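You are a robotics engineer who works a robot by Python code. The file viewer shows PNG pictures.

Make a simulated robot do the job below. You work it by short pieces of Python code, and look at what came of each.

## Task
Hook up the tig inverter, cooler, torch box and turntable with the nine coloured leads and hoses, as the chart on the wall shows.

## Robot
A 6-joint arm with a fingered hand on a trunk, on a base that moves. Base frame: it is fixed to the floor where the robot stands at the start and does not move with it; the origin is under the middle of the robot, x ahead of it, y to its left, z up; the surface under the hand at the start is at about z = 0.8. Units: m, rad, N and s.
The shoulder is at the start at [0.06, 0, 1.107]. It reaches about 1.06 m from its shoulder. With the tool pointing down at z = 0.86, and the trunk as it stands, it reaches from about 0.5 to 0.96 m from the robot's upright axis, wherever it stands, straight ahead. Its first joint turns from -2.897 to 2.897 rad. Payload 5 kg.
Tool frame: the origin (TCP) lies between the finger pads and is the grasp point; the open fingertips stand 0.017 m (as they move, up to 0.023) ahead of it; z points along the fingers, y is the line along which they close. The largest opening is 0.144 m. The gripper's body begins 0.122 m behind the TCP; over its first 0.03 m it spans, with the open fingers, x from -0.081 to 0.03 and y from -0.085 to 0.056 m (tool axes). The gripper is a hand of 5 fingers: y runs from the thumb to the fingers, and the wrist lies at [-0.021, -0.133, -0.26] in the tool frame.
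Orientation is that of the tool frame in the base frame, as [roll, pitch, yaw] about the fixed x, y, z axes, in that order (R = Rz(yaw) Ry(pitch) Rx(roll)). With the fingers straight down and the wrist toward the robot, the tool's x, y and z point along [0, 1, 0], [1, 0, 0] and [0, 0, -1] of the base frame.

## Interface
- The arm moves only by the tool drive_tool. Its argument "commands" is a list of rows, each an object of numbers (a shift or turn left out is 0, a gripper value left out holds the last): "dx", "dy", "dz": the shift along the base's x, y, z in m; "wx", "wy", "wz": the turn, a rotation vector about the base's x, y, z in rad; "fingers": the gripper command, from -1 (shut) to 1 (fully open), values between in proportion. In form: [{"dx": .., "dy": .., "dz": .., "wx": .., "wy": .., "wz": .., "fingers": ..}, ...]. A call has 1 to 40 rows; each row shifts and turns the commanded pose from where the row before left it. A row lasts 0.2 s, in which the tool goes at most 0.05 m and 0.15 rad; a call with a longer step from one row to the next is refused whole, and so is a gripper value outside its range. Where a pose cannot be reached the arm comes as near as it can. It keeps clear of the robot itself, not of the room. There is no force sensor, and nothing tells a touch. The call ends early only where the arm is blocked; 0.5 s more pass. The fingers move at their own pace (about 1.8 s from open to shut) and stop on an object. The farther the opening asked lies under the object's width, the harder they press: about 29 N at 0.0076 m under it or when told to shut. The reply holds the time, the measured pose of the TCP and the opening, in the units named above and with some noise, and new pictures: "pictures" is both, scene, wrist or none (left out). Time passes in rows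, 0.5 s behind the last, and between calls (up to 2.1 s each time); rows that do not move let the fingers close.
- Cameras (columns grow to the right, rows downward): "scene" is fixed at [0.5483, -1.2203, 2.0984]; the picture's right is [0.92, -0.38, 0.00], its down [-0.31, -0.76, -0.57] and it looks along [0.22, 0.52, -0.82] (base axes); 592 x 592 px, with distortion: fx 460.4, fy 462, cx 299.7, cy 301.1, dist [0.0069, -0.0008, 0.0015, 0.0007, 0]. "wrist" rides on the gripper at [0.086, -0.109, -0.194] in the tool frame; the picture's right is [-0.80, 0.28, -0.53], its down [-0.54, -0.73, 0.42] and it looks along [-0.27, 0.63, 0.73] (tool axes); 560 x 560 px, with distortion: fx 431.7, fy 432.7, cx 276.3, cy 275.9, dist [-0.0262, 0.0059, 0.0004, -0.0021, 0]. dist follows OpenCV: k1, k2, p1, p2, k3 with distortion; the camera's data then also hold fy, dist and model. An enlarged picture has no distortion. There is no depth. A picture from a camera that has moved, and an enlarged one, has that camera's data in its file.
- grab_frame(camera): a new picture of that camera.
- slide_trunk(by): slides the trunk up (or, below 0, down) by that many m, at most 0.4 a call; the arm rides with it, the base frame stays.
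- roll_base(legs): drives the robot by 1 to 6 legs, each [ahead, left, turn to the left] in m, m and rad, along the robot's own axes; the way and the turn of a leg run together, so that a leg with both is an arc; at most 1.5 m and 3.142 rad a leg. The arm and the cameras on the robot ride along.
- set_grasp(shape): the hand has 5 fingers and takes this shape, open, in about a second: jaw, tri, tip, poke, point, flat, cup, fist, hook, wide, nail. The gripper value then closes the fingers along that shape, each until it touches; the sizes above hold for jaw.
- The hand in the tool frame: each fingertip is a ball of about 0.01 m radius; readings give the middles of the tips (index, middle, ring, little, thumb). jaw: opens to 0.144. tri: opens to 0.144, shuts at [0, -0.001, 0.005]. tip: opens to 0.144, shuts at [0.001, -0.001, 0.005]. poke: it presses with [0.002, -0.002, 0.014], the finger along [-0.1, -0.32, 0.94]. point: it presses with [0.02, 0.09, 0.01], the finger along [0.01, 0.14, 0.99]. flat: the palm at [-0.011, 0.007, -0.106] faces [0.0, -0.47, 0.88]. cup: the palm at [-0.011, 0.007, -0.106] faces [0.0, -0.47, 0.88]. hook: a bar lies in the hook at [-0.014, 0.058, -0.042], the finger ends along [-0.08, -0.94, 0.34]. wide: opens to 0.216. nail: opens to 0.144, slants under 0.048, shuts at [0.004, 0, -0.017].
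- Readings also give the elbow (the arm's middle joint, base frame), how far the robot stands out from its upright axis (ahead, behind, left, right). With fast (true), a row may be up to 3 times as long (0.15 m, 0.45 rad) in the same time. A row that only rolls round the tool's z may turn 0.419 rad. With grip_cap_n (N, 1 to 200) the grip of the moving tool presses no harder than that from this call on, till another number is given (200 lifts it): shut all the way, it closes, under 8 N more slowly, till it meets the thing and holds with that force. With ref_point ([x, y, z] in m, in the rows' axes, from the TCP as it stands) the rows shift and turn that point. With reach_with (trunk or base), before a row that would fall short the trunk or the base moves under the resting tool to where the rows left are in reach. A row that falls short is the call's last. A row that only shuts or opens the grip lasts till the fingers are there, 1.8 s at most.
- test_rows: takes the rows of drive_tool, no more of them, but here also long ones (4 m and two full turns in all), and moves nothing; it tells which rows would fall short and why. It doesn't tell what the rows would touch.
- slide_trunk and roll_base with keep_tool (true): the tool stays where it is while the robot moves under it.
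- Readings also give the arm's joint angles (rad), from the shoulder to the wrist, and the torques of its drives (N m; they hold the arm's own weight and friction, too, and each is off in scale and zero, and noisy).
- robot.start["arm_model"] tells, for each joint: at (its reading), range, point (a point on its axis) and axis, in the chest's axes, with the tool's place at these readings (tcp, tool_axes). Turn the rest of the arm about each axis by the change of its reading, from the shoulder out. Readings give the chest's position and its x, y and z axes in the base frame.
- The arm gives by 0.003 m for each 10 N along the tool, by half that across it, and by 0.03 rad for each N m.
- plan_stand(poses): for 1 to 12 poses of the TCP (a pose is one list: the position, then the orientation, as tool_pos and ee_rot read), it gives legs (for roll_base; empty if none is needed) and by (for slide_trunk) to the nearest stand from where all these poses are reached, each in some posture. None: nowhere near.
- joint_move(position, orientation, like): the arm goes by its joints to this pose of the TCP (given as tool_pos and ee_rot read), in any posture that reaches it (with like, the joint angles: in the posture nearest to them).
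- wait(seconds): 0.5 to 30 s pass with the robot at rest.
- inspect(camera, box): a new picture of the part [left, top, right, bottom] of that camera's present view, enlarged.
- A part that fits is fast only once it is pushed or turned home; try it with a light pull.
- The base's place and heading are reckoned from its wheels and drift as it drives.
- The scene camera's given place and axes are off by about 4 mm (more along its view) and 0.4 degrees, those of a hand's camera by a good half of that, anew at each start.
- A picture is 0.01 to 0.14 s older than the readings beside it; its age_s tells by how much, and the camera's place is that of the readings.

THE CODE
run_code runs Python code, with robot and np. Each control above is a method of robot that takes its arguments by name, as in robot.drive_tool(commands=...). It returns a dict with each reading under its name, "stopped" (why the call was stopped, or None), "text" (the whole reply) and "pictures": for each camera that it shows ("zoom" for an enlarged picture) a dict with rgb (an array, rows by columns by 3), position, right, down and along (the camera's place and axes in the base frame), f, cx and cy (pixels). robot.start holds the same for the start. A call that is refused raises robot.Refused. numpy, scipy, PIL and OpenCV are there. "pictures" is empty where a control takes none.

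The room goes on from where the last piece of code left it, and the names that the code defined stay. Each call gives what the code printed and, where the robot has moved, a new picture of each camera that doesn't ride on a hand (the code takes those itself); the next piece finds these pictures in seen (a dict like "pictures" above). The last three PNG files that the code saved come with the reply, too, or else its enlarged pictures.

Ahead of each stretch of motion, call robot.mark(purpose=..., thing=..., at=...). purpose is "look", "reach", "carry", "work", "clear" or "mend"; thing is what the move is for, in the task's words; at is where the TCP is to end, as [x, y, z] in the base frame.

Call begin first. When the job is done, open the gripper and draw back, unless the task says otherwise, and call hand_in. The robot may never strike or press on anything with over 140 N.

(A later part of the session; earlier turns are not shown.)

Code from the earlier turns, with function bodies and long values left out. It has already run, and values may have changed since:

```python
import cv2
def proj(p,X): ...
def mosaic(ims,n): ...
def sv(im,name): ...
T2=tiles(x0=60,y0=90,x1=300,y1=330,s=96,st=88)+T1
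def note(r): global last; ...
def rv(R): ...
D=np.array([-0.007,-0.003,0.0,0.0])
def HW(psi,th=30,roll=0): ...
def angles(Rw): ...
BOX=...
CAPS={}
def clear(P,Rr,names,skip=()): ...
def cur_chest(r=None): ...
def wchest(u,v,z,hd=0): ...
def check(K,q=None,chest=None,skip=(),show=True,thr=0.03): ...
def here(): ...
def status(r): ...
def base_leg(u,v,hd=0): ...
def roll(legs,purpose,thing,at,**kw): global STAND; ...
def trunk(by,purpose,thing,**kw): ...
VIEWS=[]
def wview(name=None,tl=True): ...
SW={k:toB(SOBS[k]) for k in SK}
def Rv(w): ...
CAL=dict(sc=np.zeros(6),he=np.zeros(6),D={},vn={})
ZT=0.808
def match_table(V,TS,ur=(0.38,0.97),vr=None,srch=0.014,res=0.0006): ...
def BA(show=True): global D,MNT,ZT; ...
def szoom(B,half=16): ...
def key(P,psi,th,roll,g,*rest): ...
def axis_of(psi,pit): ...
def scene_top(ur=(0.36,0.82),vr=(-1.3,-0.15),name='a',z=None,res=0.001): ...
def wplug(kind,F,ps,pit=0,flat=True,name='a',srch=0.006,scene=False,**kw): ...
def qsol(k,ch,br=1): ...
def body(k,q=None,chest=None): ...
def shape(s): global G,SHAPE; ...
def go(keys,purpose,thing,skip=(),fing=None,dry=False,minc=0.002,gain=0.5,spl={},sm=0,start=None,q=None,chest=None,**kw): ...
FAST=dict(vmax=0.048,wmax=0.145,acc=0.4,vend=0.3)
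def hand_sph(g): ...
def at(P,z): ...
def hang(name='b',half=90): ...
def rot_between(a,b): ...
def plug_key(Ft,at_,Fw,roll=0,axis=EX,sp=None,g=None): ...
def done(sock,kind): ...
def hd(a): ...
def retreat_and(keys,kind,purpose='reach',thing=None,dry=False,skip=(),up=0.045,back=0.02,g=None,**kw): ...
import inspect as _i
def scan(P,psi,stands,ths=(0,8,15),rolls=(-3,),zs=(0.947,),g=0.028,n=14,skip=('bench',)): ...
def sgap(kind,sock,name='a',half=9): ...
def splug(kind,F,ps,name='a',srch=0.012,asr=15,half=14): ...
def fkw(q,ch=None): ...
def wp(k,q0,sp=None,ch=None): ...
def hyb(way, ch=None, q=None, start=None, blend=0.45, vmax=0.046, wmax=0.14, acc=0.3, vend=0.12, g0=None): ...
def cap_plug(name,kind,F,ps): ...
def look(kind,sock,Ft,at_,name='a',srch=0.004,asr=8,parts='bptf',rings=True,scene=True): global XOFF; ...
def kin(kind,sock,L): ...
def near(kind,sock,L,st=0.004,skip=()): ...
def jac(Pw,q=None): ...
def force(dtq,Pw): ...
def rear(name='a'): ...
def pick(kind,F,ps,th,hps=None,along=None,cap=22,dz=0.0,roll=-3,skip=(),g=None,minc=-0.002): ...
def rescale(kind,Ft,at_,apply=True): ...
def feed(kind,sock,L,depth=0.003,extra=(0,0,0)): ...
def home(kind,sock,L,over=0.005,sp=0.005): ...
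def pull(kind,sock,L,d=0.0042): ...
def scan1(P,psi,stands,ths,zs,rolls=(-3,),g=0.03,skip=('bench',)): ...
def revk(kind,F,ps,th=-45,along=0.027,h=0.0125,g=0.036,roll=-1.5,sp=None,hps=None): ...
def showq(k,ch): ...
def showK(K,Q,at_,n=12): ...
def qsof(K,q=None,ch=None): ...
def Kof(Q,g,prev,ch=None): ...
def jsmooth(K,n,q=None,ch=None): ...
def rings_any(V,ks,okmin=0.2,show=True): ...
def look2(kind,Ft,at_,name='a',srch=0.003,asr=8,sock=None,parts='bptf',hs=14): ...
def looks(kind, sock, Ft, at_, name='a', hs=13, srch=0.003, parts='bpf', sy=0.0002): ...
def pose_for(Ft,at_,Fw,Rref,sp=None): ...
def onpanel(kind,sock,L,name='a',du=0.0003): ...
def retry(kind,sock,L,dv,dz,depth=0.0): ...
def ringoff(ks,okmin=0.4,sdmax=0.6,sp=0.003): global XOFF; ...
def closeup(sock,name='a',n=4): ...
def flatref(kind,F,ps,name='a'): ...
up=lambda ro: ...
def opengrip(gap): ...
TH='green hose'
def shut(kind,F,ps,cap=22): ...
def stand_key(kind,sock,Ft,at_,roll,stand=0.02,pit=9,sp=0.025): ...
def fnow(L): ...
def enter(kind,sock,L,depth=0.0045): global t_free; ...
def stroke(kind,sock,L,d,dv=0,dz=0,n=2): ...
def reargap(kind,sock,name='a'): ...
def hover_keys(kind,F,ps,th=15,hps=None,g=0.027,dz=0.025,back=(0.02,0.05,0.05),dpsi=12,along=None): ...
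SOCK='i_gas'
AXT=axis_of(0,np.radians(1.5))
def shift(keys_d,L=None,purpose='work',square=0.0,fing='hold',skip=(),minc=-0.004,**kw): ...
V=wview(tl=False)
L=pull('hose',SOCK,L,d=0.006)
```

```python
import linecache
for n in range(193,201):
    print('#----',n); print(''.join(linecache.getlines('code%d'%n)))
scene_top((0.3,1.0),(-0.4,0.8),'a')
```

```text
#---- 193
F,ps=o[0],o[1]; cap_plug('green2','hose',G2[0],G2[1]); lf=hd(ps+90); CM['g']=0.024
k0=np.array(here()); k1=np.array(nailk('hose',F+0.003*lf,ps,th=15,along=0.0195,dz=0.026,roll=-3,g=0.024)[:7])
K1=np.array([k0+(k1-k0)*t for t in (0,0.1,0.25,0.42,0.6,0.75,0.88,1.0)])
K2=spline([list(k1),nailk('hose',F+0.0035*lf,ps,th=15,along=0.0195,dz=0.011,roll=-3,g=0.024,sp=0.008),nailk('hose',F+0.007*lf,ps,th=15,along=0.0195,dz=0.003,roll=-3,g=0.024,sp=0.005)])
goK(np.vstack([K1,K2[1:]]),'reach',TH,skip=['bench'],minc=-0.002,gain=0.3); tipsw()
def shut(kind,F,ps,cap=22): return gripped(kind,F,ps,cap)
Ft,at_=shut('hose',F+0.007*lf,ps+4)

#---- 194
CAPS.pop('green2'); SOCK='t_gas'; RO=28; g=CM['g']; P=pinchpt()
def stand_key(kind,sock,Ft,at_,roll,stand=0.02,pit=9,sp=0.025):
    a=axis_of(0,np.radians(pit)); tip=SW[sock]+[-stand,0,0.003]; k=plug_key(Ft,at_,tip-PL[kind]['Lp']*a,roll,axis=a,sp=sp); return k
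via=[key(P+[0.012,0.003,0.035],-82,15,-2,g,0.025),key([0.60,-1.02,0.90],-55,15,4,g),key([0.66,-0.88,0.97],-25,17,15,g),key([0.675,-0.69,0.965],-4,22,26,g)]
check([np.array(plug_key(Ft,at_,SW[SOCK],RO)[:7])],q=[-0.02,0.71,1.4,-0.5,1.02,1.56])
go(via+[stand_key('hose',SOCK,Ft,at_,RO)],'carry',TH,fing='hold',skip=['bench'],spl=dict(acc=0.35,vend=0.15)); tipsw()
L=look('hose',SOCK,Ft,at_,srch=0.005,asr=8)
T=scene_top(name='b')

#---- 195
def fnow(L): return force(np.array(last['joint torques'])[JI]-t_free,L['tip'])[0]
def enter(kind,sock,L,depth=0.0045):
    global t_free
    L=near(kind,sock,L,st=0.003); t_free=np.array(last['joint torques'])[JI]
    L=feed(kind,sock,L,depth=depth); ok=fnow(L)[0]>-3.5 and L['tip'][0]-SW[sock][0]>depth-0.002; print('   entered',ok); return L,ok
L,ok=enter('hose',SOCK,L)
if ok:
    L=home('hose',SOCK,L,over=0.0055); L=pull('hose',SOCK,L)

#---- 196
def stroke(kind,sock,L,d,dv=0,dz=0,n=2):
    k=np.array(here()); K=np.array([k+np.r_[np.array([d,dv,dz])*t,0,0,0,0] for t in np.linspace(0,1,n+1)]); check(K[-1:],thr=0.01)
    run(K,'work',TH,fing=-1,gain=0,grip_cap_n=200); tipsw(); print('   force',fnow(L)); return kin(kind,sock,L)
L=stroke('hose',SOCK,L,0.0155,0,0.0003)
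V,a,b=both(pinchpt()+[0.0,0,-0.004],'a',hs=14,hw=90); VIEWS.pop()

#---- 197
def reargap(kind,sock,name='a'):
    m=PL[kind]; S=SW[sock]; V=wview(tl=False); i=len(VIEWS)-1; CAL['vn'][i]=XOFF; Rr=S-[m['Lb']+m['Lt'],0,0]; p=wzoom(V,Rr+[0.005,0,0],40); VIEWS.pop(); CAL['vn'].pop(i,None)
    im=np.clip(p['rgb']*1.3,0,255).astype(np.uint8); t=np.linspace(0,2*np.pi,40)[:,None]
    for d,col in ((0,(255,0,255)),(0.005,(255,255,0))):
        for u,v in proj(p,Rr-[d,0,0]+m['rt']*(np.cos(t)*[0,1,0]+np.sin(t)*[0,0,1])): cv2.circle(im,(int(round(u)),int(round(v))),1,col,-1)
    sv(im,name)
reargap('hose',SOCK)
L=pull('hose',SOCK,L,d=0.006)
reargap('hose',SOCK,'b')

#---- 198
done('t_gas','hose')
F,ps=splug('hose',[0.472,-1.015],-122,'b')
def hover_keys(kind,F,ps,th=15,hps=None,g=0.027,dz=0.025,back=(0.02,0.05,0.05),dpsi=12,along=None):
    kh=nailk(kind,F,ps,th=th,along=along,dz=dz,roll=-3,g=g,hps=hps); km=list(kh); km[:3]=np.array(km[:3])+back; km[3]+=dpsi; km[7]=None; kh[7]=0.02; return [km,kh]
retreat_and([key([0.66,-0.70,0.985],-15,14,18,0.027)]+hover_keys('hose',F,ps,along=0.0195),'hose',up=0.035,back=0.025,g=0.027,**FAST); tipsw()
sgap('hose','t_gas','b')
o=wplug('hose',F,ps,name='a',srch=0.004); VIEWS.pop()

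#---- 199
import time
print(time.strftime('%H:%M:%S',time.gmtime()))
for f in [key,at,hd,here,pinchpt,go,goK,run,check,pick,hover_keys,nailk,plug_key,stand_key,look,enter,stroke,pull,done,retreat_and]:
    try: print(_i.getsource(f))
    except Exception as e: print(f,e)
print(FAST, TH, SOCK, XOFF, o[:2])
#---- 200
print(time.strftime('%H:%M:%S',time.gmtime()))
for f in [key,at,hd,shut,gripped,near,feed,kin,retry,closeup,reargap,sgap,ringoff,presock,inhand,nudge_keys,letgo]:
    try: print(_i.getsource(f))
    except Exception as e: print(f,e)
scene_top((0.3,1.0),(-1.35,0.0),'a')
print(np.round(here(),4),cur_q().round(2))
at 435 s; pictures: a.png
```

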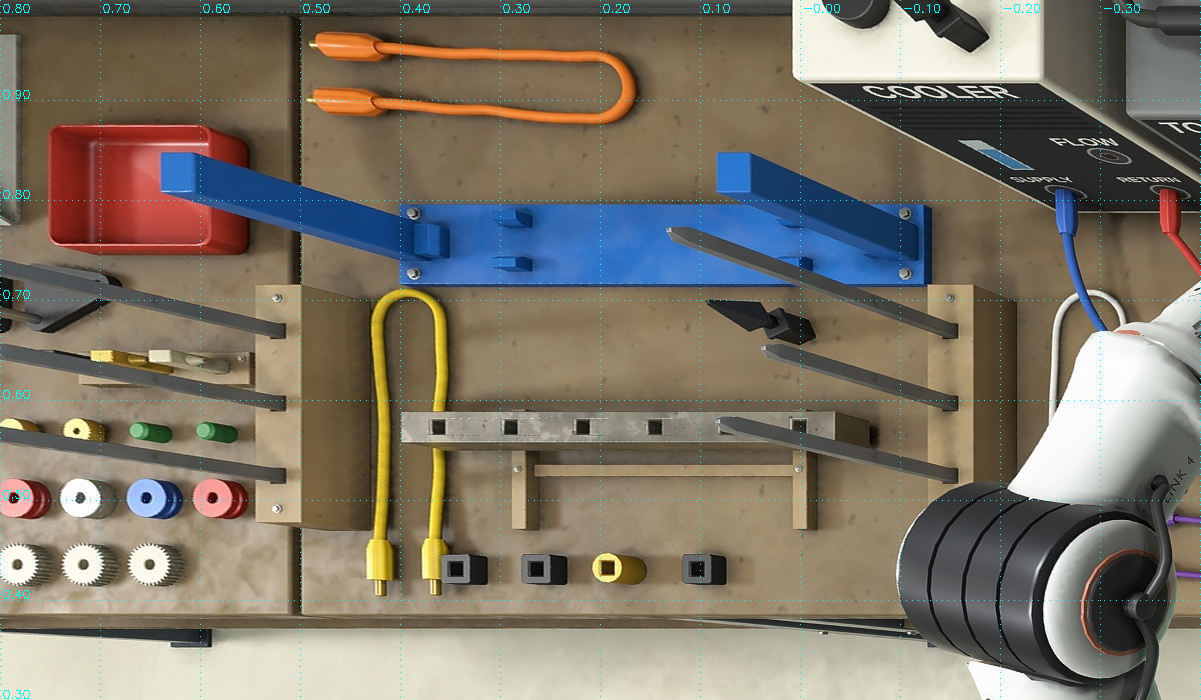

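```python
for k_,b in BOX.items(): print(k_,np.round(b,3))
for k_,c in CAPS.items(): print(k_,np.round(c[0],3),np.round(c[1],3),round(c[2],4))
p=szoom([0.47,0.41,0.83],26); im=np.array(p['rgb'])
def drawbox(im,p,b,col=(255,0,255)):
    C=np.array([[x,y,z] for x in b[0:2] for y in b[2:4] for z in b[4:6]]); U=proj(p,C)
    for i in range(8):
        for j in range(i):
            if bin(i^j).count('1')==1: cv2.line(im,tuple(int(round(x)) for x in U[i]),tuple(int(round(x)) for x in U[j]),col,1)
im2=im.copy()
for k_,b in BOX.items():
    if b[3]>0.25 and b[2]<0.7 and b[1]-b[0]<0.4 and b[3]-b[2]<0.8: drawbox(im2,p,b)
for k_,c in CAPS.items():
    if c[0][1]>0.25: U=proj(p,np.array([c[0],c[1]])); cv2.line(im2,tuple(int(x) for x in U[0]),tuple(int(x) for x in U[1]),(0,255,255),1)
sv(mosaic([im,im2],2),'a')
```

```text
bench [ 0.384  0.985 -1.28   2.5    0.75   0.8  ]
wall [ 0.985  1.2   -2.     2.5    0.     2.5  ]
cooler [ 0.785  0.985 -0.462 -0.262  0.8    1.07 ]
cap [ 0.825  0.868 -0.341 -0.297  1.07   1.09 ]
tbox [ 0.785  0.985 -0.68  -0.48   0.8    1.01 ]
inv [ 0.785  0.985 -1.018 -0.699  0.8    1.07 ]
handle [ 0.877  0.896 -0.948 -0.77   1.07   1.118]
turn [ 0.785  0.985 -1.245 -1.045  0.8    1.04 ]
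pipe [ 0.85  0.92 -1.19 -1.11  1.    1.1 ]
rack [ 0.468  0.699 -0.214 -0.171  0.8    0.852]
pk1 [ 0.502  0.518 -0.203 -0.185  0.8    1.072]
pk2 [ 0.572  0.588 -0.203 -0.185  0.8    1.037]
pk3 [ 0.642  0.658 -0.203 -0.185  0.8    1.107]
rack2 [0.468 0.699 0.441 0.484 0.8   0.852]
pk4 [0.502 0.518 0.451 0.469 0.8   1.107]
pk5 [0.572 0.588 0.451 0.469 0.8   1.037]
pk6 [0.642 0.658 0.451 0.469 0.8   1.072]
post1 [ 0.735  0.772 -0.123 -0.086  0.8    0.974]
post2 [0.735 0.772 0.369 0.406 0.8   0.974]
jig [ 0.714  0.794 -0.133  0.407  0.8    0.824]
rail [ 0.534  0.569 -0.073  0.347  0.8    0.842]
screen [-1.5   0.55 -1.6  -1.4   0.    2.  ]
wallrack [ 0.93  0.99 -0.15  0.45  1.08  1.45]
collar [ 0.446 -0.455  0.8  ] [ 0.446 -0.455  0.806] 0.021
gcollar [ 0.638 -1.171  0.8  ] [ 0.638 -1.171  0.81 ] 0.016
flat [ 0.582 -0.505  0.797] [ 0.529 -0.975  0.797] 0.016
P_t_cold [ 0.783 -0.517  0.859] [ 0.752 -0.517  0.859] 0.0083
P_c_supply [ 0.783 -0.31   0.859] [ 0.752 -0.31   0.859] 0.0083
torch [ 0.845 -0.53   1.047] [ 0.845 -0.66   1.047] 0.014
tcap [ 0.845 -0.662  1.02 ] [ 0.845 -0.662  1.11 ] 0.009
those [ 0.85 -0.52  1.05] [ 0.93 -0.51  1.06] 0.012
P_t_warm [ 0.783 -0.579  0.859] [ 0.752 -0.579  0.859] 0.0083
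P_c_return [ 0.783 -0.41   0.859] [ 0.752 -0.41   0.859] 0.0084
P_t_power [ 0.783 -0.641  0.859] [ 0.741 -0.641  0.859] 0.012
P_i_minus [ 0.783 -0.749  0.859] [ 0.741 -0.749  0.859] 0.012
P_t_gas [ 0.783 -0.619  0.934] [ 0.752 -0.619  0.934] 0.0084
P_i_gas [ 0.783 -0.822  0.859] [ 0.752 -0.822  0.859] 0.0084
at 435 s; pictures: a.png
```

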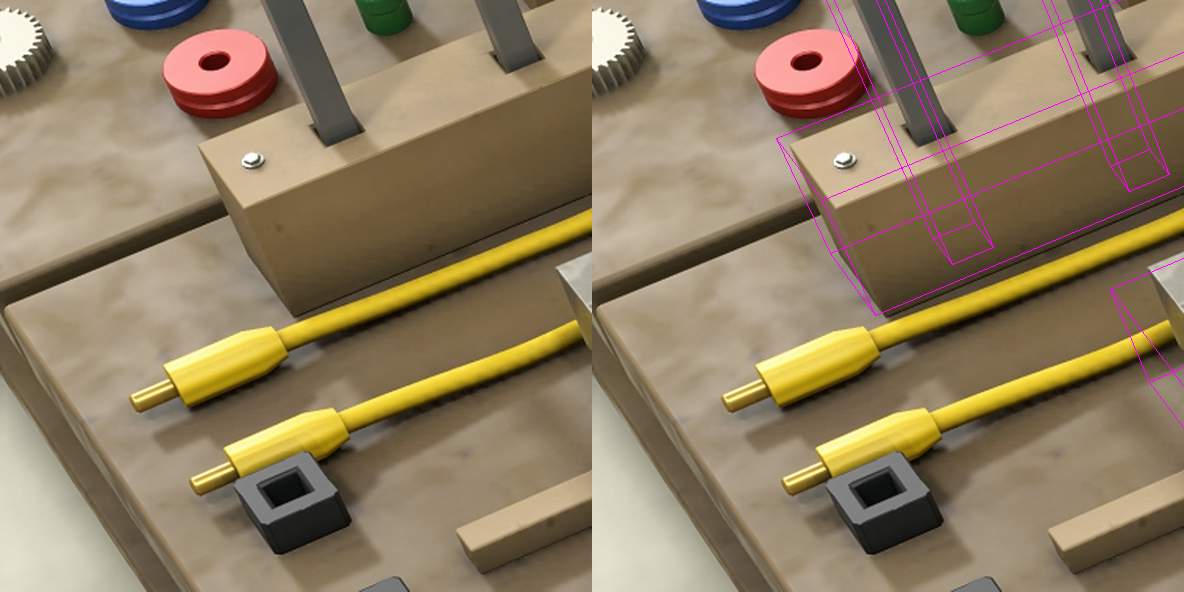

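```python
Y1=splug('hose',[0.417,0.42],180,'a',half=9); Y2=splug('hose',[0.417,0.365],180,'b',half=9)
cap_plug('yellow2','hose',Y2[0],Y2[1])
for i,(v_,) in enumerate([(0.333,),(0.253,),(0.176,),(0.093,)]): CAPS['col%d'%i]=(np.array([0.429,v_-0.002,0.8]),np.array([0.429,v_-0.002,0.806]),0.019)
P=at(Y1[0]-0.0175*hd(Y1[1]),0.0145); print(P)
scan1(P,0,[(0.0,v_,0) for v_ in (-0.15,-0.05,0.05,0.15)],(8,15),(1.147,),g=0.027)
print(QL if 'QL' in globals() else [j['range'] for j in robot.start['arm_model']['joints']] if 'joints' in robot.start['arm_model'] else robot.start['arm_model'])
```

```text
plug face [0.4202 0.4161 0.8083] psi 181.5 pitch 0.0 n [64] inl 1.00 sd mm [0.08 0.28 0.2 ] [0.3 0.2]
plug face [0.4209 0.3602 0.8083] psi 182.8 pitch 0.0 n [55] inl 0.93 sd mm [0.09 0.28 0.2 ] [0.4 0.2]
[0.4377 0.4165 0.8144]
   (0.0, -0.15) 1.147 psi 0 th 8 ro -3 
   (0.0, -0.15) 1.147 psi 0 th 15 ro -3 
   (0.0, -0.05) 1.147 psi 0 th 8 ro -3 [-1.09  1.15  1.06 -1.    1.86  2.25] m0.75 s0.07 yellow2 -0.002(iDIP)
   (0.0, -0.05) 1.147 psi 0 th 15 ro -3 [-1.13  1.13  1.13 -1.04  1.79  2.42] m0.59 s0.07 yellow2 -0.002(iDIP)
   (0.0, 0.05) 1.147 psi 0 th 8 ro -3 [-1.01  0.93  1.5  -0.93  1.57  2.43] m0.58 s0.10 yellow2 -0.002(iDIP)
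   (0.0, 0.05) 1.147 psi 0 th 15 ro -3 [-1.05  0.92  1.56 -0.99  1.51  2.6 ] m0.41 s0.10 yellow2 -0.002(iDIP)
   (0.0, 0.15) 1.147 psi 0 th 8 ro -3 [-0.91  0.77  1.82 -0.94  1.35  2.54] m0.46 s0.11 yellow2 -0.002(iDIP)
   (0.0, 0.15) 1.147 psi 0 th 15 ro -3 [-0.96  0.76  1.87 -1.01  1.3   2.73] m0.28 s0.11 yellow2 -0.002(iDIP)
{'at': [-1.0664, -0.22689, 0.0, 1.93557, -1.0006, 1.37253, 0.84928], 'range': [[-2.86234, 2.86234], [-1.46608, 2.05949], [0.0, 0.0], [0.03491, 2.56563], [-2.86234, 2.86234], [-2.86234, 2.86234], [-3.00197, 3.00197]], 'point': [[0.0599, -0.001, -0.1714], [0.0599, -0.0012, 0.0002], [0.0483, -0.0222, 0.1036], [0.0398, -0.0378, 0.3537], [0.1053, 0.0807, 0.3745], [0.2388, 0.3227, 0.3365], [0.281, 0.3227, 0.2806]], 'axis': [[0.0001, 0.0011, -1.0], [-0.8754, 0.4833, 0.0004], [0.0, 0.0, 0.0], [-0.8754, 0.4833, 0.0004], [0.4788, 0.8673, -0.1365], [-0.2181, 0.5728, -0.7902], [0.602, 0.0008, -0.7985]], 'slides': [False, False, False, False, False, False, False], 'tcp': [0.3722, 0.3442, 0.0763], 'tool_axes': [[0.0, 1.0, 0.0011], [1.0, 0.0, 0.0002], [0.0002, 0.0011, -1.0]]}
at 435 s; pictures: a.png, b.png
```

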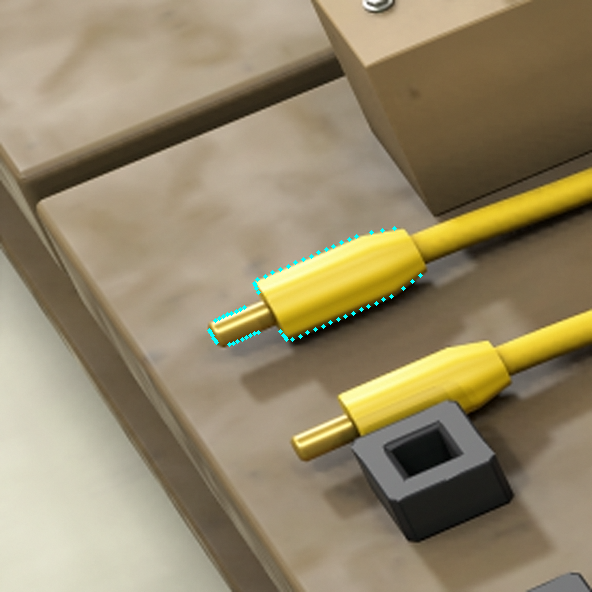

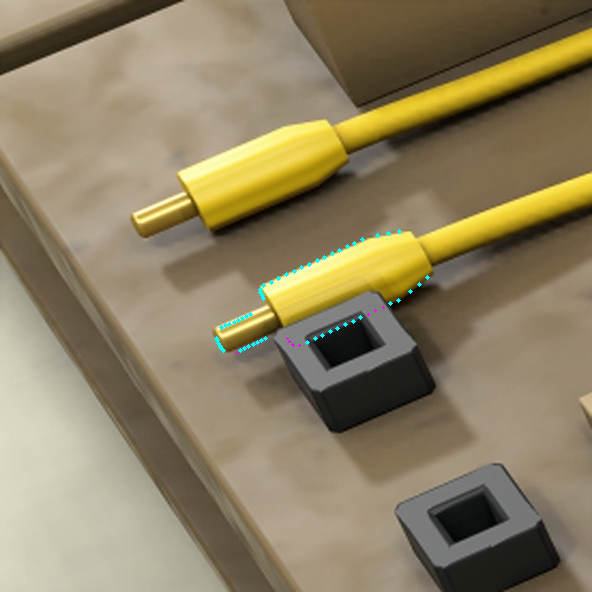

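```python
for ps_ in (150,165,180):
  for th in (0,8,15):
    k=np.array(key(P,ps_,th,-3,0.024)); c=clear(*body(k),skip=['bench'])
    print(ps_,th,', '.join('%s %.3f(%s)'%(n,*b) for n,b in sorted(c.items(),key=lambda x:x[1][0]) if b[0]<0.02))
n_,S_=hand_sph(0.024)
for a_,b_ in zip(n_,S_): print(a_,b_.round(3))
```

```text
150 0 rack2 -0.016(mPIP), yellow2 0.000(tIP), pk4 0.011(rPP), col0 0.012(tIP)
150 8 rack2 -0.015(mPIP), yellow2 -0.001(tIP), pk4 0.005(mPP), col0 0.011(tIP)
150 15 rack2 -0.015(iPIP), yellow2 -0.002(tIP), pk4 0.001(mPP), col0 0.010(tIP)
165 0 rack2 -0.014(rPIP), yellow2 -0.009(tIP), col0 0.003(tIP), pk4 0.003(rPP)
165 8 rack2 -0.014(rPIP), yellow2 -0.009(tIP), pk4 -0.002(rPP), col0 0.002(tIP)
165 15 rack2 -0.015(mPIP), yellow2 -0.010(tIP), pk4 -0.002(rPP), col0 0.002(tIP)
180 0 rack2 -0.022(rPIP), yellow2 -0.009(tIP), pk4 -0.008(p2), col0 0.002(tIP)
180 8 rack2 -0.026(rPIP), pk4 -0.010(p2), yellow2 -0.009(tIP), col0 0.003(tIP)
180 15 rack2 -0.027(rPIP), pk4 -0.011(p2), yellow2 -0.010(tIP), col0 0.003(tIP)
itip [ 0.003  0.022 -0.016  0.01 ]
iDIP [ 0.003  0.044 -0.022  0.01 ]
iPIP [ 0.005  0.063 -0.05   0.012]
iPP [ 0.006  0.058 -0.085  0.013]
iMCP [ 0.01   0.05  -0.115  0.017]
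ttip [ 0.003 -0.023 -0.018  0.012]
tIP [ 0.002 -0.056 -0.025  0.012]
tPP [ 0.001 -0.057 -0.05   0.013]
tMCP [ 0.    -0.058 -0.075  0.016]
tbase [ 0.006 -0.048 -0.11   0.026]
mPIP [-0.015  0.045 -0.04   0.012]
rPIP [-0.038  0.04  -0.043  0.012]
lPIP [-0.06   0.027 -0.057  0.012]
mDIP [-0.014  0.012 -0.043  0.01 ]
rDIP [-0.037  0.008 -0.055  0.011]
lDIP [-0.056  0.002 -0.066  0.011]
mtip [-0.013 -0.005 -0.06   0.011]
rtip [-0.036 -0.011 -0.072  0.011]
ltip [-0.052 -0.012 -0.081  0.011]
mPP [-0.015  0.052 -0.075  0.013]
rPP [-0.039  0.042 -0.08   0.013]
lPP [-0.062  0.028 -0.085  0.013]
p1 [ 0.002  0.025 -0.135  0.03 ]
p2 [-0.052  0.02  -0.125  0.03 ]
p3 [ 0.    -0.045 -0.15   0.032]
p4 [-0.05  -0.04  -0.15   0.032]
cuff [-0.021 -0.082 -0.192  0.042]
cuff2 [-0.021 -0.108 -0.227  0.045]
wrist [-0.021 -0.133 -0.26   0.056]
cam [ 0.09  -0.117 -0.204  0.02 ]
at 435 s; pictures: none, as the robot has not moved
```

```python
SV=0.02; dv=SV-(-0.628); g=0.027
ktr=key([0.40,P[1]-dv,0.885],0,15,-3,g)
keys=[key([0.66,-0.73,1.0],0,12,14,g),key([0.53,-0.50,1.0],0,10,4,g),key([0.42,-0.31,0.93],0,13,-2,g),ktr]
K=retreat_and(keys,'hose',up=0.035,back=0.025,g=g,dry=True,**FAST); showK(K,go.Q,np.array([1,0,0]))
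# the drive, seen as the hand's way through the room
Kd=np.array([np.array(ktr)+[0,t,0,0,0,0,0] for t in np.linspace(0,dv,30)]); best={}
for k in Kd:
    for n,(d,w) in clear(*body(k)).items():
        if n not in best or d<best[n][0]: best[n]=(d,w)
print(sorted([(round(b[0],3),n,b[1]) for n,b in best.items()])[:6])
```

```text
rows 19 ikerr 0.0000@0 dqmax 0.11 qmin [-1.14  0.25  1.39 -1.02  0.79  1.56] qmax [ 0.25  0.84  2.02 -0.64  1.68  2.52] qend [-1.14  0.79  1.56 -0.99  1.68  2.52]
   near: inv 0.006(cam@0), F3 0.011(cam@0), P_i_minus 0.018(tIP@0), F2 0.024(cam@0)
      [ 0.766 -0.82   0.85 ] [-1. 14. 19.] pin [ 0.97 -0.11  0.23] [ 0.23  0.84  1.39 -0.64  0.8   1.59]
      [ 0.756 -0.825  0.864] [-1. 14. 19.] pin [ 0.97 -0.11  0.23] [ 0.24  0.8   1.44 -0.64  0.79  1.57]
      [ 0.741 -0.827  0.882] [-1. 14. 19.] pin [ 0.97 -0.1   0.23] [ 0.25  0.74  1.5  -0.64  0.8   1.56]
      [ 0.724 -0.809  0.905] [-1. 14. 18.] pin [ 0.97 -0.09  0.22] [ 0.22  0.65  1.58 -0.68  0.81  1.6 ]
      [ 0.701 -0.78   0.932] [-1. 13. 17.] pin [ 0.97 -0.08  0.22] [ 0.16  0.55  1.68 -0.73  0.85  1.65]
      [ 0.679 -0.748  0.957] [-0. 12. 15.] pin [ 0.98 -0.06  0.21] [ 0.1   0.45  1.76 -0.78  0.91  1.7 ]
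      [ 0.655 -0.713  0.973] [-0. 12. 13.] pin [ 0.98 -0.05  0.2 ] [ 0.02  0.37  1.84 -0.83  0.96  1.76]
      [ 0.631 -0.674  0.982] [-0. 12. 12.] pin [ 0.98 -0.04  0.2 ] [-0.07  0.31  1.91 -0.89  1.02  1.84]
      [ 0.608 -0.635  0.982] [ 0. 11. 10.] pin [ 0.98 -0.03  0.19] [-0.17  0.27  1.96 -0.93  1.09  1.93]
      [ 0.586 -0.595  0.982] [ 0. 11.  8.] pin [ 0.98 -0.03  0.19] [-0.28  0.25  2.   -0.97  1.16  2.01]
      [ 0.563 -0.555  0.981] [ 0. 11.  7.] pin [ 0.98 -0.02  0.18] [-0.39  0.25  2.02 -1.    1.23  2.08]
      [ 0.54  -0.516  0.976] [ 0. 11.  5.] pin [ 0.98 -0.02  0.18] [-0.5   0.26  2.02 -1.01  1.3   2.15]
      [ 0.517 -0.477  0.969] [ 0. 11.  3.] pin [ 0.98 -0.01  0.19] [-0.61  0.29  2.01 -1.02  1.37  2.22]
      [ 0.495 -0.438  0.959] [ 0. 11.  2.] pin [ 0.98 -0.01  0.19] [-0.72  0.34  1.99 -1.02  1.42  2.29]
      [ 0.473 -0.4    0.945] [ 0. 12.  1.] pin [ 0.98 -0.    0.2 ] [-0.82  0.39  1.95 -1.01  1.47  2.36]
      [ 0.451 -0.362  0.931] [ 0. 12. -0.] pin [0.98 0.   0.21] [-0.91  0.46  1.9  -1.    1.52  2.41]
      [ 0.43  -0.324  0.916] [ 0. 13. -1.] pin [0.98 0.01 0.22] [-1.    0.54  1.83 -0.99  1.57  2.46]
      [ 0.415 -0.285  0.897] [ 0. 14. -2.] pin [0.97 0.01 0.24] [-1.06  0.64  1.73 -0.99  1.62  2.49]
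      [ 0.406 -0.252  0.878] [ 0. 15. -3.] pin [0.97 0.01 0.25] [-1.11  0.74  1.62 -0.99  1.66  2.51]
      [ 0.402 -0.232  0.867] [ 0. 15. -3.] pin [0.97 0.01 0.26] [-1.14  0.79  1.56 -0.99  1.68  2.52]
      [ 0.402 -0.232  0.867] [ 0. 15. -3.] pin [0.97 0.01 0.26] [-1.14  0.79  1.56 -0.99  1.68  2.52]
[(np.float64(0.046), 'pk4', 'cam'), (np.float64(0.053), 'col0', 'ttip'), (np.float64(0.053), 'col2', 'ttip'), (np.float64(0.053), 'col3', 'ttip'), (np.float64(0.054), 'col1', 'ttip'), (np.float64(0.061), 'yellow2', 'ttip')]
at 435 s; pictures: none, as the robot has not moved
```

```python
retreat_and(keys,'hose',thing='yellow hose',up=0.035,back=0.025,g=g,**FAST); TH='yellow hose'
roll([base_leg(0.0,SV+0.006,0)],'reach',TH,np.array(here()[:3])+[0,dv,0]); XOFF=np.zeros(6)
sgap('hose','i_gas','a')
V=wview('b'); match_table(V,T2,srch=0.014,vr=(0.0,0.5),ur=(0.39,0.75))
```

```text
rows 19 ikerr 0.0000@0 dqmax 0.11 qmin [-1.14  0.25  1.39 -1.02  0.79  1.56] qmax [ 0.25  0.84  2.02 -0.64  1.68  2.52] qend [-1.14  0.79  1.56 -0.99  1.68  2.52]
   near: inv 0.006(cam@0), F3 0.011(cam@0), P_i_minus 0.018(tIP@0), F2 0.024(cam@0)
t 436.3 stopped None tcp [ 0.7665 -0.8195  0.8499] ang [-1.6 13.8 19.5] gap 0.0242 q [ 0.23  0.85  1.38 -0.64  0.8   1.58] tq [ -0.17 -33.07 -14.26  -1.    -0.87   0.06] chest [ 0.002 -0.628  1.146]
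   err mm [0.4 0.9 0. ] deg [ 0.18  0.21 -0.03]
rows 19 ikerr 0.0000@10 dqmax 0.11 qmin [-1.13  0.25  1.38 -1.02  0.8   1.56] qmax [ 0.25  0.85  2.02 -0.64  1.68  2.52] qend [-1.13  0.79  1.56 -0.99  1.68  2.52]
   near: inv 0.006(cam@0), F3 0.011(cam@0), P_i_minus 0.018(tIP@0), F2 0.024(cam@0)
t 440.6 stopped None tcp [ 0.4009 -0.2317  0.8668] ang [ 0.  15.2 -3.5] gap 0.0283 q [-1.13  0.79  1.56 -1.    1.68  2.52] tq [  0.17 -28.54 -10.73  -1.25   1.05   0.04] chest [ 0.002 -0.627  1.147]
   err mm [-0.8  0.7 -0.4] deg [-0.46 -0.21  0.03]
t 444.1 stopped None tcp [0.4008 0.4228 0.8674] ang [-0.1 15.2 -3.3] gap 0.0283 q [-1.13  0.79  1.56 -0.99  1.68  2.52] tq [  0.19 -27.88 -11.12  -1.25   1.22  -0.05] chest [-0.     0.028  1.147]
[-0.0176, 0.0242, 0.244]
   scene gap i_gas 0.7 mm
matches 24 24 median [0.5 3.2]
at 444 s; pictures: scene, a.png, b.png
```

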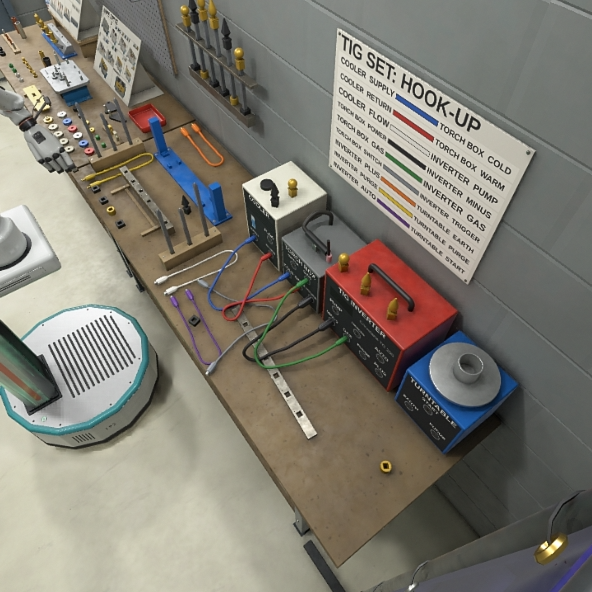

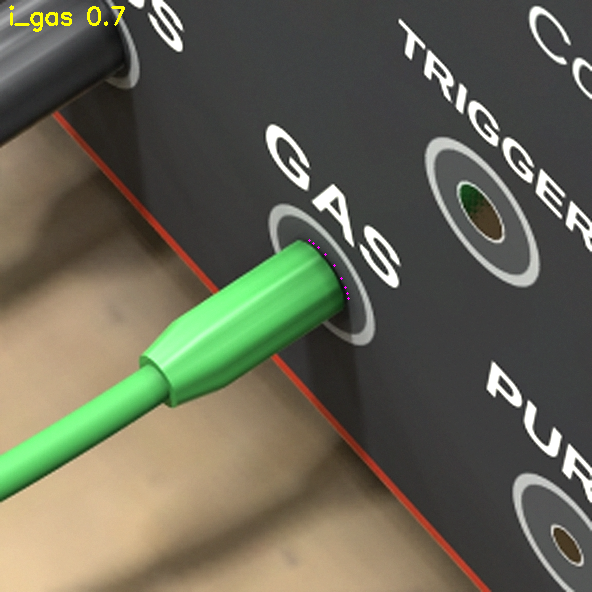

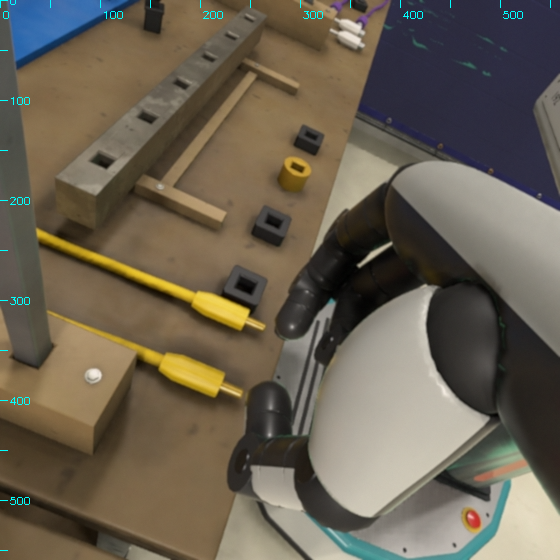

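```python
import copy
SNAP=copy.deepcopy((CAL,SW,ZT)); print('before',(CAL['sc']*1000).round(1),(CAL['he']*1000).round(1),(D*1000).round(1),ZT)
BA(); print('socket change mm',max(np.abs(SW[k]-SNAP[1][k]).max() for k in SW)*1000); status(last)
o=wplug('hose',Y1[0],Y1[1],name='a',srch=0.006); VIEWS.pop()
o2=wplug('hose',Y2[0],Y2[1],name=None,srch=0.006); VIEWS.pop()
```

```text
before [ 13.5   8.3 -10.9   0.5   2.6   0.5] [ 1.   2.3  0.8  1.4 -3.6  1. ] [-10.2   0.5   0.   -0. ] 0.7998790618962694
rms 0.48 views 15 scene [ 13.5   8.3 -11.    0.5   2.6   0.5] 
he [ 0.9  2.3  0.8  1.4 -3.6  1. ] +- [0.7 0.5 1.2 0.7 0.5 1.2] D [-10.4  -4.1   0.    2. ] rows 0.8594 0.9343 ZT 0.7998 +- 0.0013 span 0.8836
socket change mm 0.053472872320270426
t 444.1 stopped None tcp [0.4018 0.4266 0.8674] ang [-0.2 15.2 -3.3] gap 0.0283 q [-1.13  0.79  1.56 -0.99  1.68  2.52] tq [  0.19 -27.88 -11.12  -1.25   1.22  -0.05] chest [-0.     0.032  1.147]
plug face [0.42   0.4161 0.8084] psi 181.1 pitch -0.1 n [58] inl 1.00 sd mm [0.06 0.1  0.19] [0.1 0.2]
   in tool: face [0.0021 0.0069 0.0615] axis [-0.965  0.022 -0.259] pinch pt [-0.0197  0.0073  0.074 ] along -0.0195 tool [0.402  0.4264 0.8667]
plug face [0.4207 0.3611 0.8084] psi 181.2 pitch -0.1 n [64] inl 1.00 sd mm [0.06 0.14 0.19] [0.2 0.2]
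   in tool: face [0.0021 0.0618 0.0647] axis [-0.966  0.024 -0.258] pinch pt [-0.0192  0.0622  0.0774] along -0.0189 tool [0.402  0.4264 0.8667]
at 444 s; pictures: a.png
```

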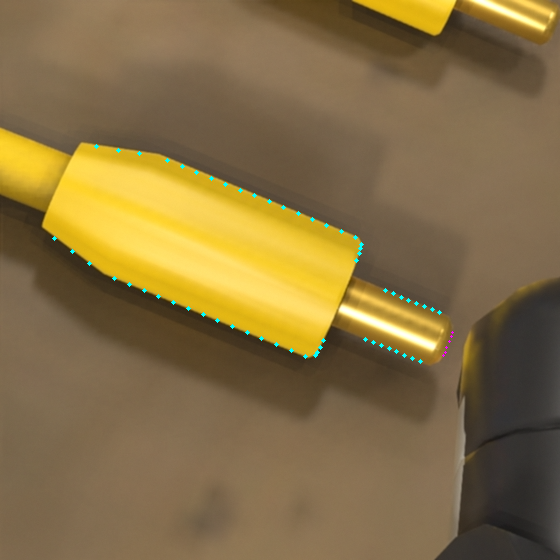

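```python
F,ps=o[0],o[1]; cap_plug('yellow2','hose',o2[0],o2[1]); g=0.0168
P0=at(F-0.0175*hd(ps),0.0145)+[0,0.005,0]; k0=key(P0,1,15,-3,g)
def lift_keys(P0,g): return [key(P0+[-0.004,-0.002,0.04],1,13,-3,g,0.025),key([0.425,0.41,1.0],3,6,-2,g),key([0.42,0.405,1.19],15,-10,0,g),key([0.42,0.395,1.39],48,-38,0,g),key([0.39,0.36,1.54],85,-58,0,g)]
q0=qsol(np.array(k0),cur_chest())
KL=go(lift_keys(P0,g),'carry',TH,dry=True,start=k0,q=q0,skip=['bench'],spl=dict(acc=0.35,vend=0.15)); showK(KL,go.Q,np.array([0.966,0,0.259])); qL=go.Q[-1]
SV2=-0.87; ch2=wchest(0.0,SV2,1.147); dv=SV2-0.032
ks=KL[-1].copy(); ks[1]+=dv
def lay_keys(g): return [key([0.58,-0.80,1.55],88,-62,0,g),key([0.70,-0.98,1.44],90,-66,0,g,0.035),key([0.60,-0.925,1.30],90,-66,0,g,0.035),key([0.505,-0.905,1.20],90,-62,0,g,0.035),key([0.445,-0.96,1.10],90,-52,0,g,0.035),key([0.43,-1.06,1.0],90,-36,0,g,0.035),key([0.435,-1.145,0.895],90,-10,-2,g,0.03),key([0.44,-1.18,0.84],90,7,-3,g,0.02),key([0.442,-1.19,0.817],90,13,-3,g,0.01)]
KY=go(lay_keys(g),'carry',TH,dry=True,start=ks,q=qL,chest=ch2,skip=['bench'],spl=dict(acc=0.35,vend=0.15)); showK(KY,go.Q,np.array([0.966,0,0.259]),n=16)
Ft_n,at_n=np.array([0.0212,-0.0023,-0.0048]),np.array([0.974,-0.035,0.223])
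for s_,ros in (('i_purge',(20,23,26)),('u_purge',(10,20,28))):
  for ro in ros:
    k=np.array(plug_key(Ft_n,at_n,SW[s_],ro,axis=AXT)[:7]); print(s_,ro,end=' '); check([k],q=qsol(k,ch2),chest=ch2)
```

```text
rows 23 ikerr 0.8976@12 dqmax 3.52 qmin [-1.18  0.49  0.43 -2.86  1.55 -2.88] qmax [-0.83  1.26  1.54 -0.99  2.86  2.56] qend [-1.18  0.62  0.43 -2.86  2.86 -2.15]
   near: yellow2 0.005(iDIP@0), rack2 0.019(ttip@0), col0 0.022(iPIP@0)
      [0.439 0.421 0.797] [ 1. 15. -3.] pin [ 1.    0.02 -0.  ] [-1.08  0.95  1.48 -1.    1.55  2.56]
      [0.435 0.418 0.836] [ 1. 13. -3.] pin [ 1.    0.02 -0.03] [-1.07  0.87  1.51 -0.99  1.62  2.47]
      [0.429 0.414 0.909] [ 2. 10. -3.] pin [ 1.    0.03 -0.1 ] [-1.05  0.72  1.54 -1.    1.74  2.3 ]
      [0.424 0.409 0.993] [ 4.  5. -2.] pin [ 0.98  0.07 -0.18] [-1.03  0.59  1.51 -1.06  1.93  2.04]
      [0.419 0.406 1.077] [ 9. -2. -1.] pin [ 0.95  0.14 -0.29] [-1.    0.5   1.41 -1.17  2.19  1.67]
      [0.415 0.403 1.161] [ 16. -10.  -0.] pin [ 0.87  0.25 -0.42] [-0.98  0.49  1.23 -1.45  2.56  1.13]
      [0.413 0.397 1.241] [ 26. -19.  -0.] pin [ 0.74  0.36 -0.56] [-0.86  1.26  0.43 -2.86  2.86 -2.88]
      [0.412 0.391 1.308] [ 37. -28.   0.] pin [ 0.58  0.44 -0.69] [-0.85  1.18  0.43 -2.86  2.86 -2.88]
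      [0.409 0.382 1.371] [ 48. -37.   0.] pin [ 0.41  0.46 -0.79] [-0.93  1.05  0.43 -2.86  2.86 -2.85]
      [0.403 0.371 1.429] [ 60. -45.   0.] pin [ 0.25  0.44 -0.86] [-1.    0.92  0.43 -2.86  2.86 -2.82]
      [0.396 0.357 1.483] [ 73. -51.   0.] pin [ 0.12  0.38 -0.92] [-1.09  0.78  0.43 -2.86  2.86 -2.65]
      [0.39  0.346 1.525] [ 83. -57.   0.] pin [ 0.04  0.31 -0.95] [-1.17  0.64  0.43 -2.86  2.86 -2.21]
      [0.389 0.344 1.533] [ 85. -58.   0.] pin [ 0.03  0.29 -0.96] [-1.18  0.62  0.43 -2.86  2.86 -2.15]
rows 45 ikerr 1.0763@10 dqmax 1.07 qmin [-1.18  0.62  0.03 -2.86  2.36 -3.  ] qmax [ 0.83  2.06  0.43 -2.11  2.86 -2.  ] qend [ 0.83  1.87  0.03 -2.11  2.86 -3.  ]
   near: flat -0.064(fore@8), collar -0.053(fore@5), gcollar -0.040(fore@38), screen -0.023(fore@45)
      [ 0.389 -0.558  1.533] [ 85. -58.   0.] pin [ 0.03  0.29 -0.96] [-1.18  0.62  0.43 -2.86  2.86 -2.15]
      [ 0.417 -0.597  1.535] [ 85. -59.   0.] pin [ 0.02  0.28 -0.96] [-1.11  0.66  0.28 -2.86  2.86 -2.07]
      [ 0.468 -0.666  1.538] [ 86. -60.   0.] pin [ 0.02  0.26 -0.96] [-0.97  0.98  0.03 -2.86  2.86 -2.07]
      [ 0.52  -0.736  1.541] [ 87. -61.   0.] pin [ 0.01  0.25 -0.97] [-0.72  2.06  0.03 -2.86  2.86 -3.  ]
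      [ 0.57  -0.806  1.532] [ 88. -62.   0.] pin [ 0.01  0.23 -0.97] [-0.59  2.06  0.03 -2.86  2.86 -3.  ]
      [ 0.609 -0.861  1.514] [ 88. -63.   0.] pin [ 0.01  0.21 -0.98] [-0.53  2.06  0.03 -2.62  2.38 -3.  ]
      [ 0.644 -0.914  1.486] [ 89. -64.   0.] pin [ 0.    0.19 -0.98] [-0.44  2.06  0.03 -2.53  2.37 -3.  ]
      [ 0.674 -0.963  1.448] [ 90. -65.   0.] pin [ 0.    0.17 -0.99] [-0.34  2.06  0.03 -2.49  2.4  -3.  ]
      [ 0.663 -0.976  1.385] [ 90. -66.   0.] pin [ 0.    0.16 -0.99] [-0.32  2.06  0.03 -2.49  2.43 -3.  ]
      [ 0.625 -0.956  1.331] [ 90. -66.   0.] pin [ 0.    0.16 -0.99] [-0.37  2.06  0.03 -2.52  2.46 -3.  ]
      [ 0.582 -0.94   1.278] [ 90. -65.   0.] pin [ 0.    0.17 -0.99] [-0.42  2.06  0.03 -2.58  2.5  -3.  ]
      [ 0.536 -0.929  1.227] [ 90. -63.   0.] pin [ 0.    0.2  -0.98] [-0.46  2.06  0.03 -2.66  2.57 -3.  ]
      [ 0.494 -0.936  1.173] [ 90. -60.   0.] pin [ 0.    0.26 -0.96] [-0.48  2.06  0.03 -2.75  2.68 -3.  ]
      [ 0.462 -0.963  1.118] [ 90. -54.   0.] pin [ 0.    0.35 -0.94] [-0.45  2.06  0.03 -2.83  2.79 -3.  ]
      [ 0.442 -1.002  1.065] [ 90. -48.   0.] pin [ 0.    0.46 -0.89] [-0.37  2.06  0.03 -2.86  2.86 -3.  ]
      [ 0.434 -1.048  1.013] [ 90. -40.  -0.] pin [ 0.    0.58 -0.82] [-0.23  2.06  0.03 -2.79  2.86 -3.  ]
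      [ 0.432 -1.088  0.965] [ 90. -30.  -0.] pin [ 0.01  0.7  -0.71] [-0.04  2.06  0.03 -2.7   2.86 -3.  ]
      [ 0.433 -1.12   0.921] [ 90. -20.  -1.] pin [ 0.01  0.82 -0.58] [ 0.16  2.06  0.03 -2.59  2.86 -3.  ]
      [ 0.436 -1.147  0.882] [ 90. -11.  -2.] pin [ 0.01  0.9  -0.43] [ 0.35  2.06  0.03 -2.47  2.86 -3.  ]
      [ 0.438 -1.162  0.858] [90. -4. -2.] pin [ 0.01  0.95 -0.32] [ 0.48  2.06  0.03 -2.39  2.86 -3.  ]
      [ 0.44  -1.174  0.836] [90.  3. -3.] pin [ 0.01  0.98 -0.21] [ 0.6   2.06  0.03 -2.31  2.86 -3.  ]
      [ 0.441 -1.182  0.818] [90.  8. -3.] pin [ 0.01  0.99 -0.12] [ 0.73  1.97  0.03 -2.21  2.86 -3.  ]
      [ 0.442 -1.187  0.805] [90. 11. -3.] pin [ 0.    1.   -0.06] [ 0.8   1.89  0.03 -2.14  2.86 -3.  ]
      [ 0.443 -1.189  0.799] [90. 13. -3.] pin [ 0.    1.   -0.04] [ 0.83  1.87  0.03 -2.11  2.86 -3.  ]
i_purge 20 rows 0 ikerr 0.0000@0 dqmax 0.00 qmin [-0.03  0.82  1.45 -0.7   0.87  1.85] qmax [-0.03  0.82  1.45 -0.7   0.87  1.85] qend [-0.03  0.82  1.45 -0.7   0.87  1.85]
   near: inv 0.006(cam@0), F3 0.006(cam@0), P_i_gas 0.022(tIP@0)
i_purge 23 rows 0 ikerr 0.0000@0 dqmax 0.00 qmin [-0.01  0.81  1.45 -0.62  0.85  1.78] qmax [-0.01  0.81  1.45 -0.62  0.85  1.78] qend [-0.01  0.81  1.45 -0.62  0.85  1.78]
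   near: inv 0.007(cam@0), F3 0.017(cam@0), F4 0.021(cam@0), P_i_gas 0.025(tIP@0)
i_purge 26 rows 0 ikerr 0.0000@0 dqmax 0.00 qmin [ 0.01  0.81  1.45 -0.53  0.83  1.71] qmax [ 0.01  0.81  1.45 -0.53  0.83  1.71] qend [ 0.01  0.81  1.45 -0.53  0.83  1.71]
   near: inv 0.008(cam@0), F4 0.010(cam@0), P_i_gas 0.028(tIP@0), F3 0.029(cam@0)
u_purge 10 rows 0 ikerr 0.0000@0 dqmax 0.00 qmin [ 0.35  0.94  1.25 -0.84  0.8   1.58] qmax [ 0.35  0.94  1.25 -0.84  0.8   1.58] qend [ 0.35  0.94  1.25 -0.84  0.8   1.58]
   near: turn 0.009(ttip@0), pipe 0.024(cam@0)
u_purge 20 rows 0 ikerr 0.0000@0 dqmax 0.00 qmin [ 0.42  0.98  1.16 -0.54  0.85  1.28] qmax [ 0.42  0.98  1.16 -0.54  0.85  1.28] qend [ 0.42  0.98  1.16 -0.54  0.85  1.28]
   near: turn 0.009(ttip@0), pipe 0.025(cam@0)
u_purge 28 rows 0 ikerr 0.0000@0 dqmax 0.00 qmin [ 0.47  1.02  1.06 -0.35  0.96  1.06] qmax [ 0.47  1.02  1.06 -0.35  0.96  1.06] qend [ 0.47  1.02  1.06 -0.35  0.96  1.06]
   near: turn 0.009(ttip@0), pipe 0.025(cam@0)
at 444 s; pictures: none, as the robot has not moved
```

```python
def lift_keys(P0,g): return [key(P0+[-0.004,-0.002,0.04],1,13,-3,g,0.025),key([0.41,0.41,0.98],3,6,-2,g),key([0.37,0.40,1.14],25,-4,0,g),key([0.365,0.395,1.28],68,-16,0,g),key([0.375,0.39,1.42],110,-36,0,g),key([0.38,0.38,1.54],140,-56,0,g)]
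KL=go(lift_keys(P0,g),'carry',TH,dry=True,start=k0,q=q0,skip=['bench'],spl=dict(acc=0.35,vend=0.15,wmax=0.145)); showK(KL,go.Q,np.array([0.966,0,0.259])); qL=go.Q[-1]
ks=KL[-1].copy(); ks[1]+=dv
def lay_keys(g): return [key([0.58,-0.72,1.55],118,-62,0,g),key([0.70,-0.98,1.44],100,-66,0,g,0.035),key([0.60,-0.925,1.30],98,-66,0,g,0.035),key([0.505,-0.905,1.20],95,-62,0,g,0.035),key([0.445,-0.96,1.10],92,-52,0,g,0.035),key([0.43,-1.06,1.0],90,-36,0,g,0.035),key([0.435,-1.145,0.895],90,-10,-2,g,0.03),key([0.44,-1.18,0.84],90,7,-3,g,0.02),key([0.442,-1.19,0.817],90,13,-3,g,0.01)]
KY=go(lay_keys(g),'carry',TH,dry=True,start=ks,q=qL,chest=ch2,skip=['bench'],spl=dict(acc=0.35,vend=0.15)); showK(KY,go.Q,np.array([0.966,0,0.259]),n=16)
```

```text
rows 25 ikerr 0.0000@4 dqmax 0.21 qmin [-1.33 -0.07  1.23 -1.64  1.55 -0.66] qmax [-1.06  0.95  1.61 -0.99  2.21  2.56] qend [-1.33 -0.07  1.25 -1.61  1.83 -0.66]
   near: yellow2 0.005(iDIP@0), rack2 0.019(ttip@0), col0 0.022(iPIP@0)
      [0.439 0.421 0.797] [ 1. 15. -3.] pin [ 1.    0.02 -0.  ] [-1.08  0.95  1.48 -1.    1.55  2.56]
      [0.434 0.418 0.838] [ 1. 13. -3.] pin [ 1.    0.02 -0.04] [-1.07  0.86  1.51 -0.99  1.62  2.47]
      [0.419 0.413 0.914] [ 2.  9. -2.] pin [ 0.99  0.04 -0.11] [-1.06  0.7   1.56 -0.99  1.75  2.29]
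      [0.399 0.407 1.   ] [ 8.  4. -2.] pin [ 0.97  0.14 -0.2 ] [-1.07  0.52  1.6  -1.04  1.9   2.03]
      [0.377 0.401 1.085] [20. -2. -1.] pin [ 0.9   0.33 -0.29] [-1.09  0.36  1.6  -1.14  2.04  1.68]
      [0.365 0.396 1.158] [36. -7. -0.] pin [ 0.75  0.54 -0.38] [-1.11  0.25  1.56 -1.27  2.16  1.29]
      [0.364 0.392 1.211] [ 52. -12.   0.] pin [ 0.55  0.7  -0.45] [-1.14  0.19  1.52 -1.36  2.18  0.95]
      [0.365 0.388 1.263] [ 68. -17.   0.] pin [ 0.32  0.79 -0.53] [-1.16  0.14  1.45 -1.45  2.2   0.61]
      [0.368 0.384 1.315] [ 83. -23.   0.] pin [ 0.1   0.78 -0.62] [-1.18  0.12  1.37 -1.53  2.21  0.28]
      [0.374 0.381 1.366] [ 98. -30.   0.] pin [-0.1   0.7  -0.71] [-1.21  0.1   1.3  -1.59  2.18 -0.02]
      [0.381 0.377 1.42 ] [112. -38.   0.] pin [-0.23  0.55 -0.8 ] [-1.25  0.07  1.25 -1.63  2.11 -0.28]
      [0.387 0.373 1.476] [126. -47.   0.] pin [-0.28  0.38 -0.88] [-1.3   0.01  1.23 -1.64  2.   -0.5 ]
      [0.391 0.37  1.523] [138. -55.   0.] pin [-0.26  0.24 -0.94] [-1.33 -0.06  1.24 -1.62  1.86 -0.64]
      [0.392 0.37  1.533] [140. -56.   0.] pin [-0.25  0.21 -0.95] [-1.33 -0.07  1.25 -1.61  1.83 -0.66]
rows 46 ikerr 0.4259@42 dqmax 0.92 qmin [-1.33 -0.37  1.25 -2.86  0.1  -0.67] qmax [ 1.08  0.48  2.57 -1.4   1.83  3.  ] qend [ 1.08  0.48  2.35 -2.86  0.1   3.  ]
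   near: 
      [ 0.392 -0.532  1.533] [140. -56.   0.] pin [-0.25  0.21 -0.95] [-1.33 -0.07  1.25 -1.61  1.83 -0.67]
      [ 0.425 -0.567  1.535] [136. -57.   0.] pin [-0.22  0.21 -0.95] [-1.23 -0.09  1.27 -1.59  1.79 -0.67]
      [ 0.485 -0.629  1.538] [130. -59.   0.] pin [-0.18  0.21 -0.96] [-1.04 -0.1   1.29 -1.55  1.7  -0.67]
      [ 0.543 -0.694  1.537] [123. -61.   0.] pin [-0.13  0.21 -0.97] [-0.85 -0.07  1.29 -1.5   1.6  -0.66]
      [ 0.588 -0.757  1.527] [117. -62.   0.] pin [-0.1   0.2  -0.97] [-0.68 -0.06  1.31 -1.46  1.49 -0.63]
      [ 0.622 -0.815  1.51 ] [113. -63.   0.] pin [-0.08  0.19 -0.98] [-0.54 -0.04  1.35 -1.43  1.39 -0.58]
      [ 0.649 -0.874  1.487] [108. -64.   0.] pin [-0.06  0.18 -0.98] [-0.41 -0.02  1.4  -1.4   1.29 -0.51]
      [ 0.675 -0.933  1.461] [104. -65.   0.] pin [-0.04  0.17 -0.99] [-0.28  0.02  1.43 -1.4   1.19 -0.44]
      [ 0.679 -0.976  1.412] [100. -66.   0.] pin [-0.03  0.16 -0.99] [-0.21  0.02  1.55 -1.47  1.12 -0.28]
      [ 0.645 -0.965  1.354] [ 99. -66.   0.] pin [-0.02  0.15 -0.99] [-0.26 -0.05  1.77 -1.58  1.14 -0.09]
      [ 0.604 -0.946  1.301] [ 98. -66.   0.] pin [-0.02  0.16 -0.99] [-0.34 -0.12  1.96 -1.67  1.2   0.06]
      [ 0.56  -0.933  1.25 ] [ 97. -64.   0.] pin [-0.02  0.19 -0.98] [-0.41 -0.18  2.14 -1.72  1.27  0.19]
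      [ 0.514 -0.93   1.199] [ 95. -62.   0.] pin [-0.02  0.23 -0.97] [-0.45 -0.23  2.3  -1.72  1.3   0.32]
      [ 0.477 -0.948  1.144] [ 94. -57.   0.] pin [-0.02  0.31 -0.95] [-0.42 -0.3   2.45 -1.69  1.21  0.48]
      [ 0.45  -0.982  1.09 ] [ 92. -51.   0.] pin [-0.01  0.4  -0.91] [-0.29 -0.35  2.57 -1.67  1.01  0.64]
      [ 0.438 -1.026  1.038] [ 91. -44.  -0.] pin [-0.01  0.52 -0.86] [-0.03 -0.37  2.57 -1.71  0.69  0.83]
      [ 0.433 -1.071  0.987] [ 90. -35.  -0.] pin [ 0.    0.65 -0.76] [ 0.28 -0.27  2.57 -2.02  0.34  1.25]
      [ 0.432 -1.106  0.942] [ 90. -25.  -1.] pin [ 0.01  0.77 -0.64] [ 0.56 -0.07  2.57 -2.86  0.21  2.71]
      [ 0.435 -1.135  0.9  ] [ 90. -15.  -2.] pin [ 0.01  0.87 -0.5 ] [ 0.82  0.09  2.57 -2.86  0.4   3.  ]
      [ 0.437 -1.155  0.869] [90. -7. -2.] pin [ 0.01  0.93 -0.38] [ 0.93  0.21  2.57 -2.86  0.42  3.  ]
      [ 0.439 -1.168  0.847] [90. -0. -3.] pin [ 0.01  0.96 -0.27] [ 0.99  0.29  2.54 -2.86  0.35  3.  ]
      [ 0.441 -1.179  0.825] [90.  6. -3.] pin [ 0.01  0.99 -0.15] [ 1.05  0.38  2.46 -2.86  0.24  3.  ]
      [ 0.442 -1.185  0.812] [90. 10. -3.] pin [ 0.    1.   -0.09] [ 1.07  0.43  2.41 -2.86  0.17  3.  ]
      [ 0.443 -1.189  0.799] [90. 13. -3.] pin [ 0.    1.   -0.04] [ 1.08  0.48  2.35 -2.86  0.1   3.  ]
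      [ 0.443 -1.189  0.799] [90. 13. -3.] pin [ 0.    1.   -0.04] [ 1.08  0.48  2.35 -2.86  0.1   3.  ]
at 444 s; pictures: none, as the robot has not moved
```

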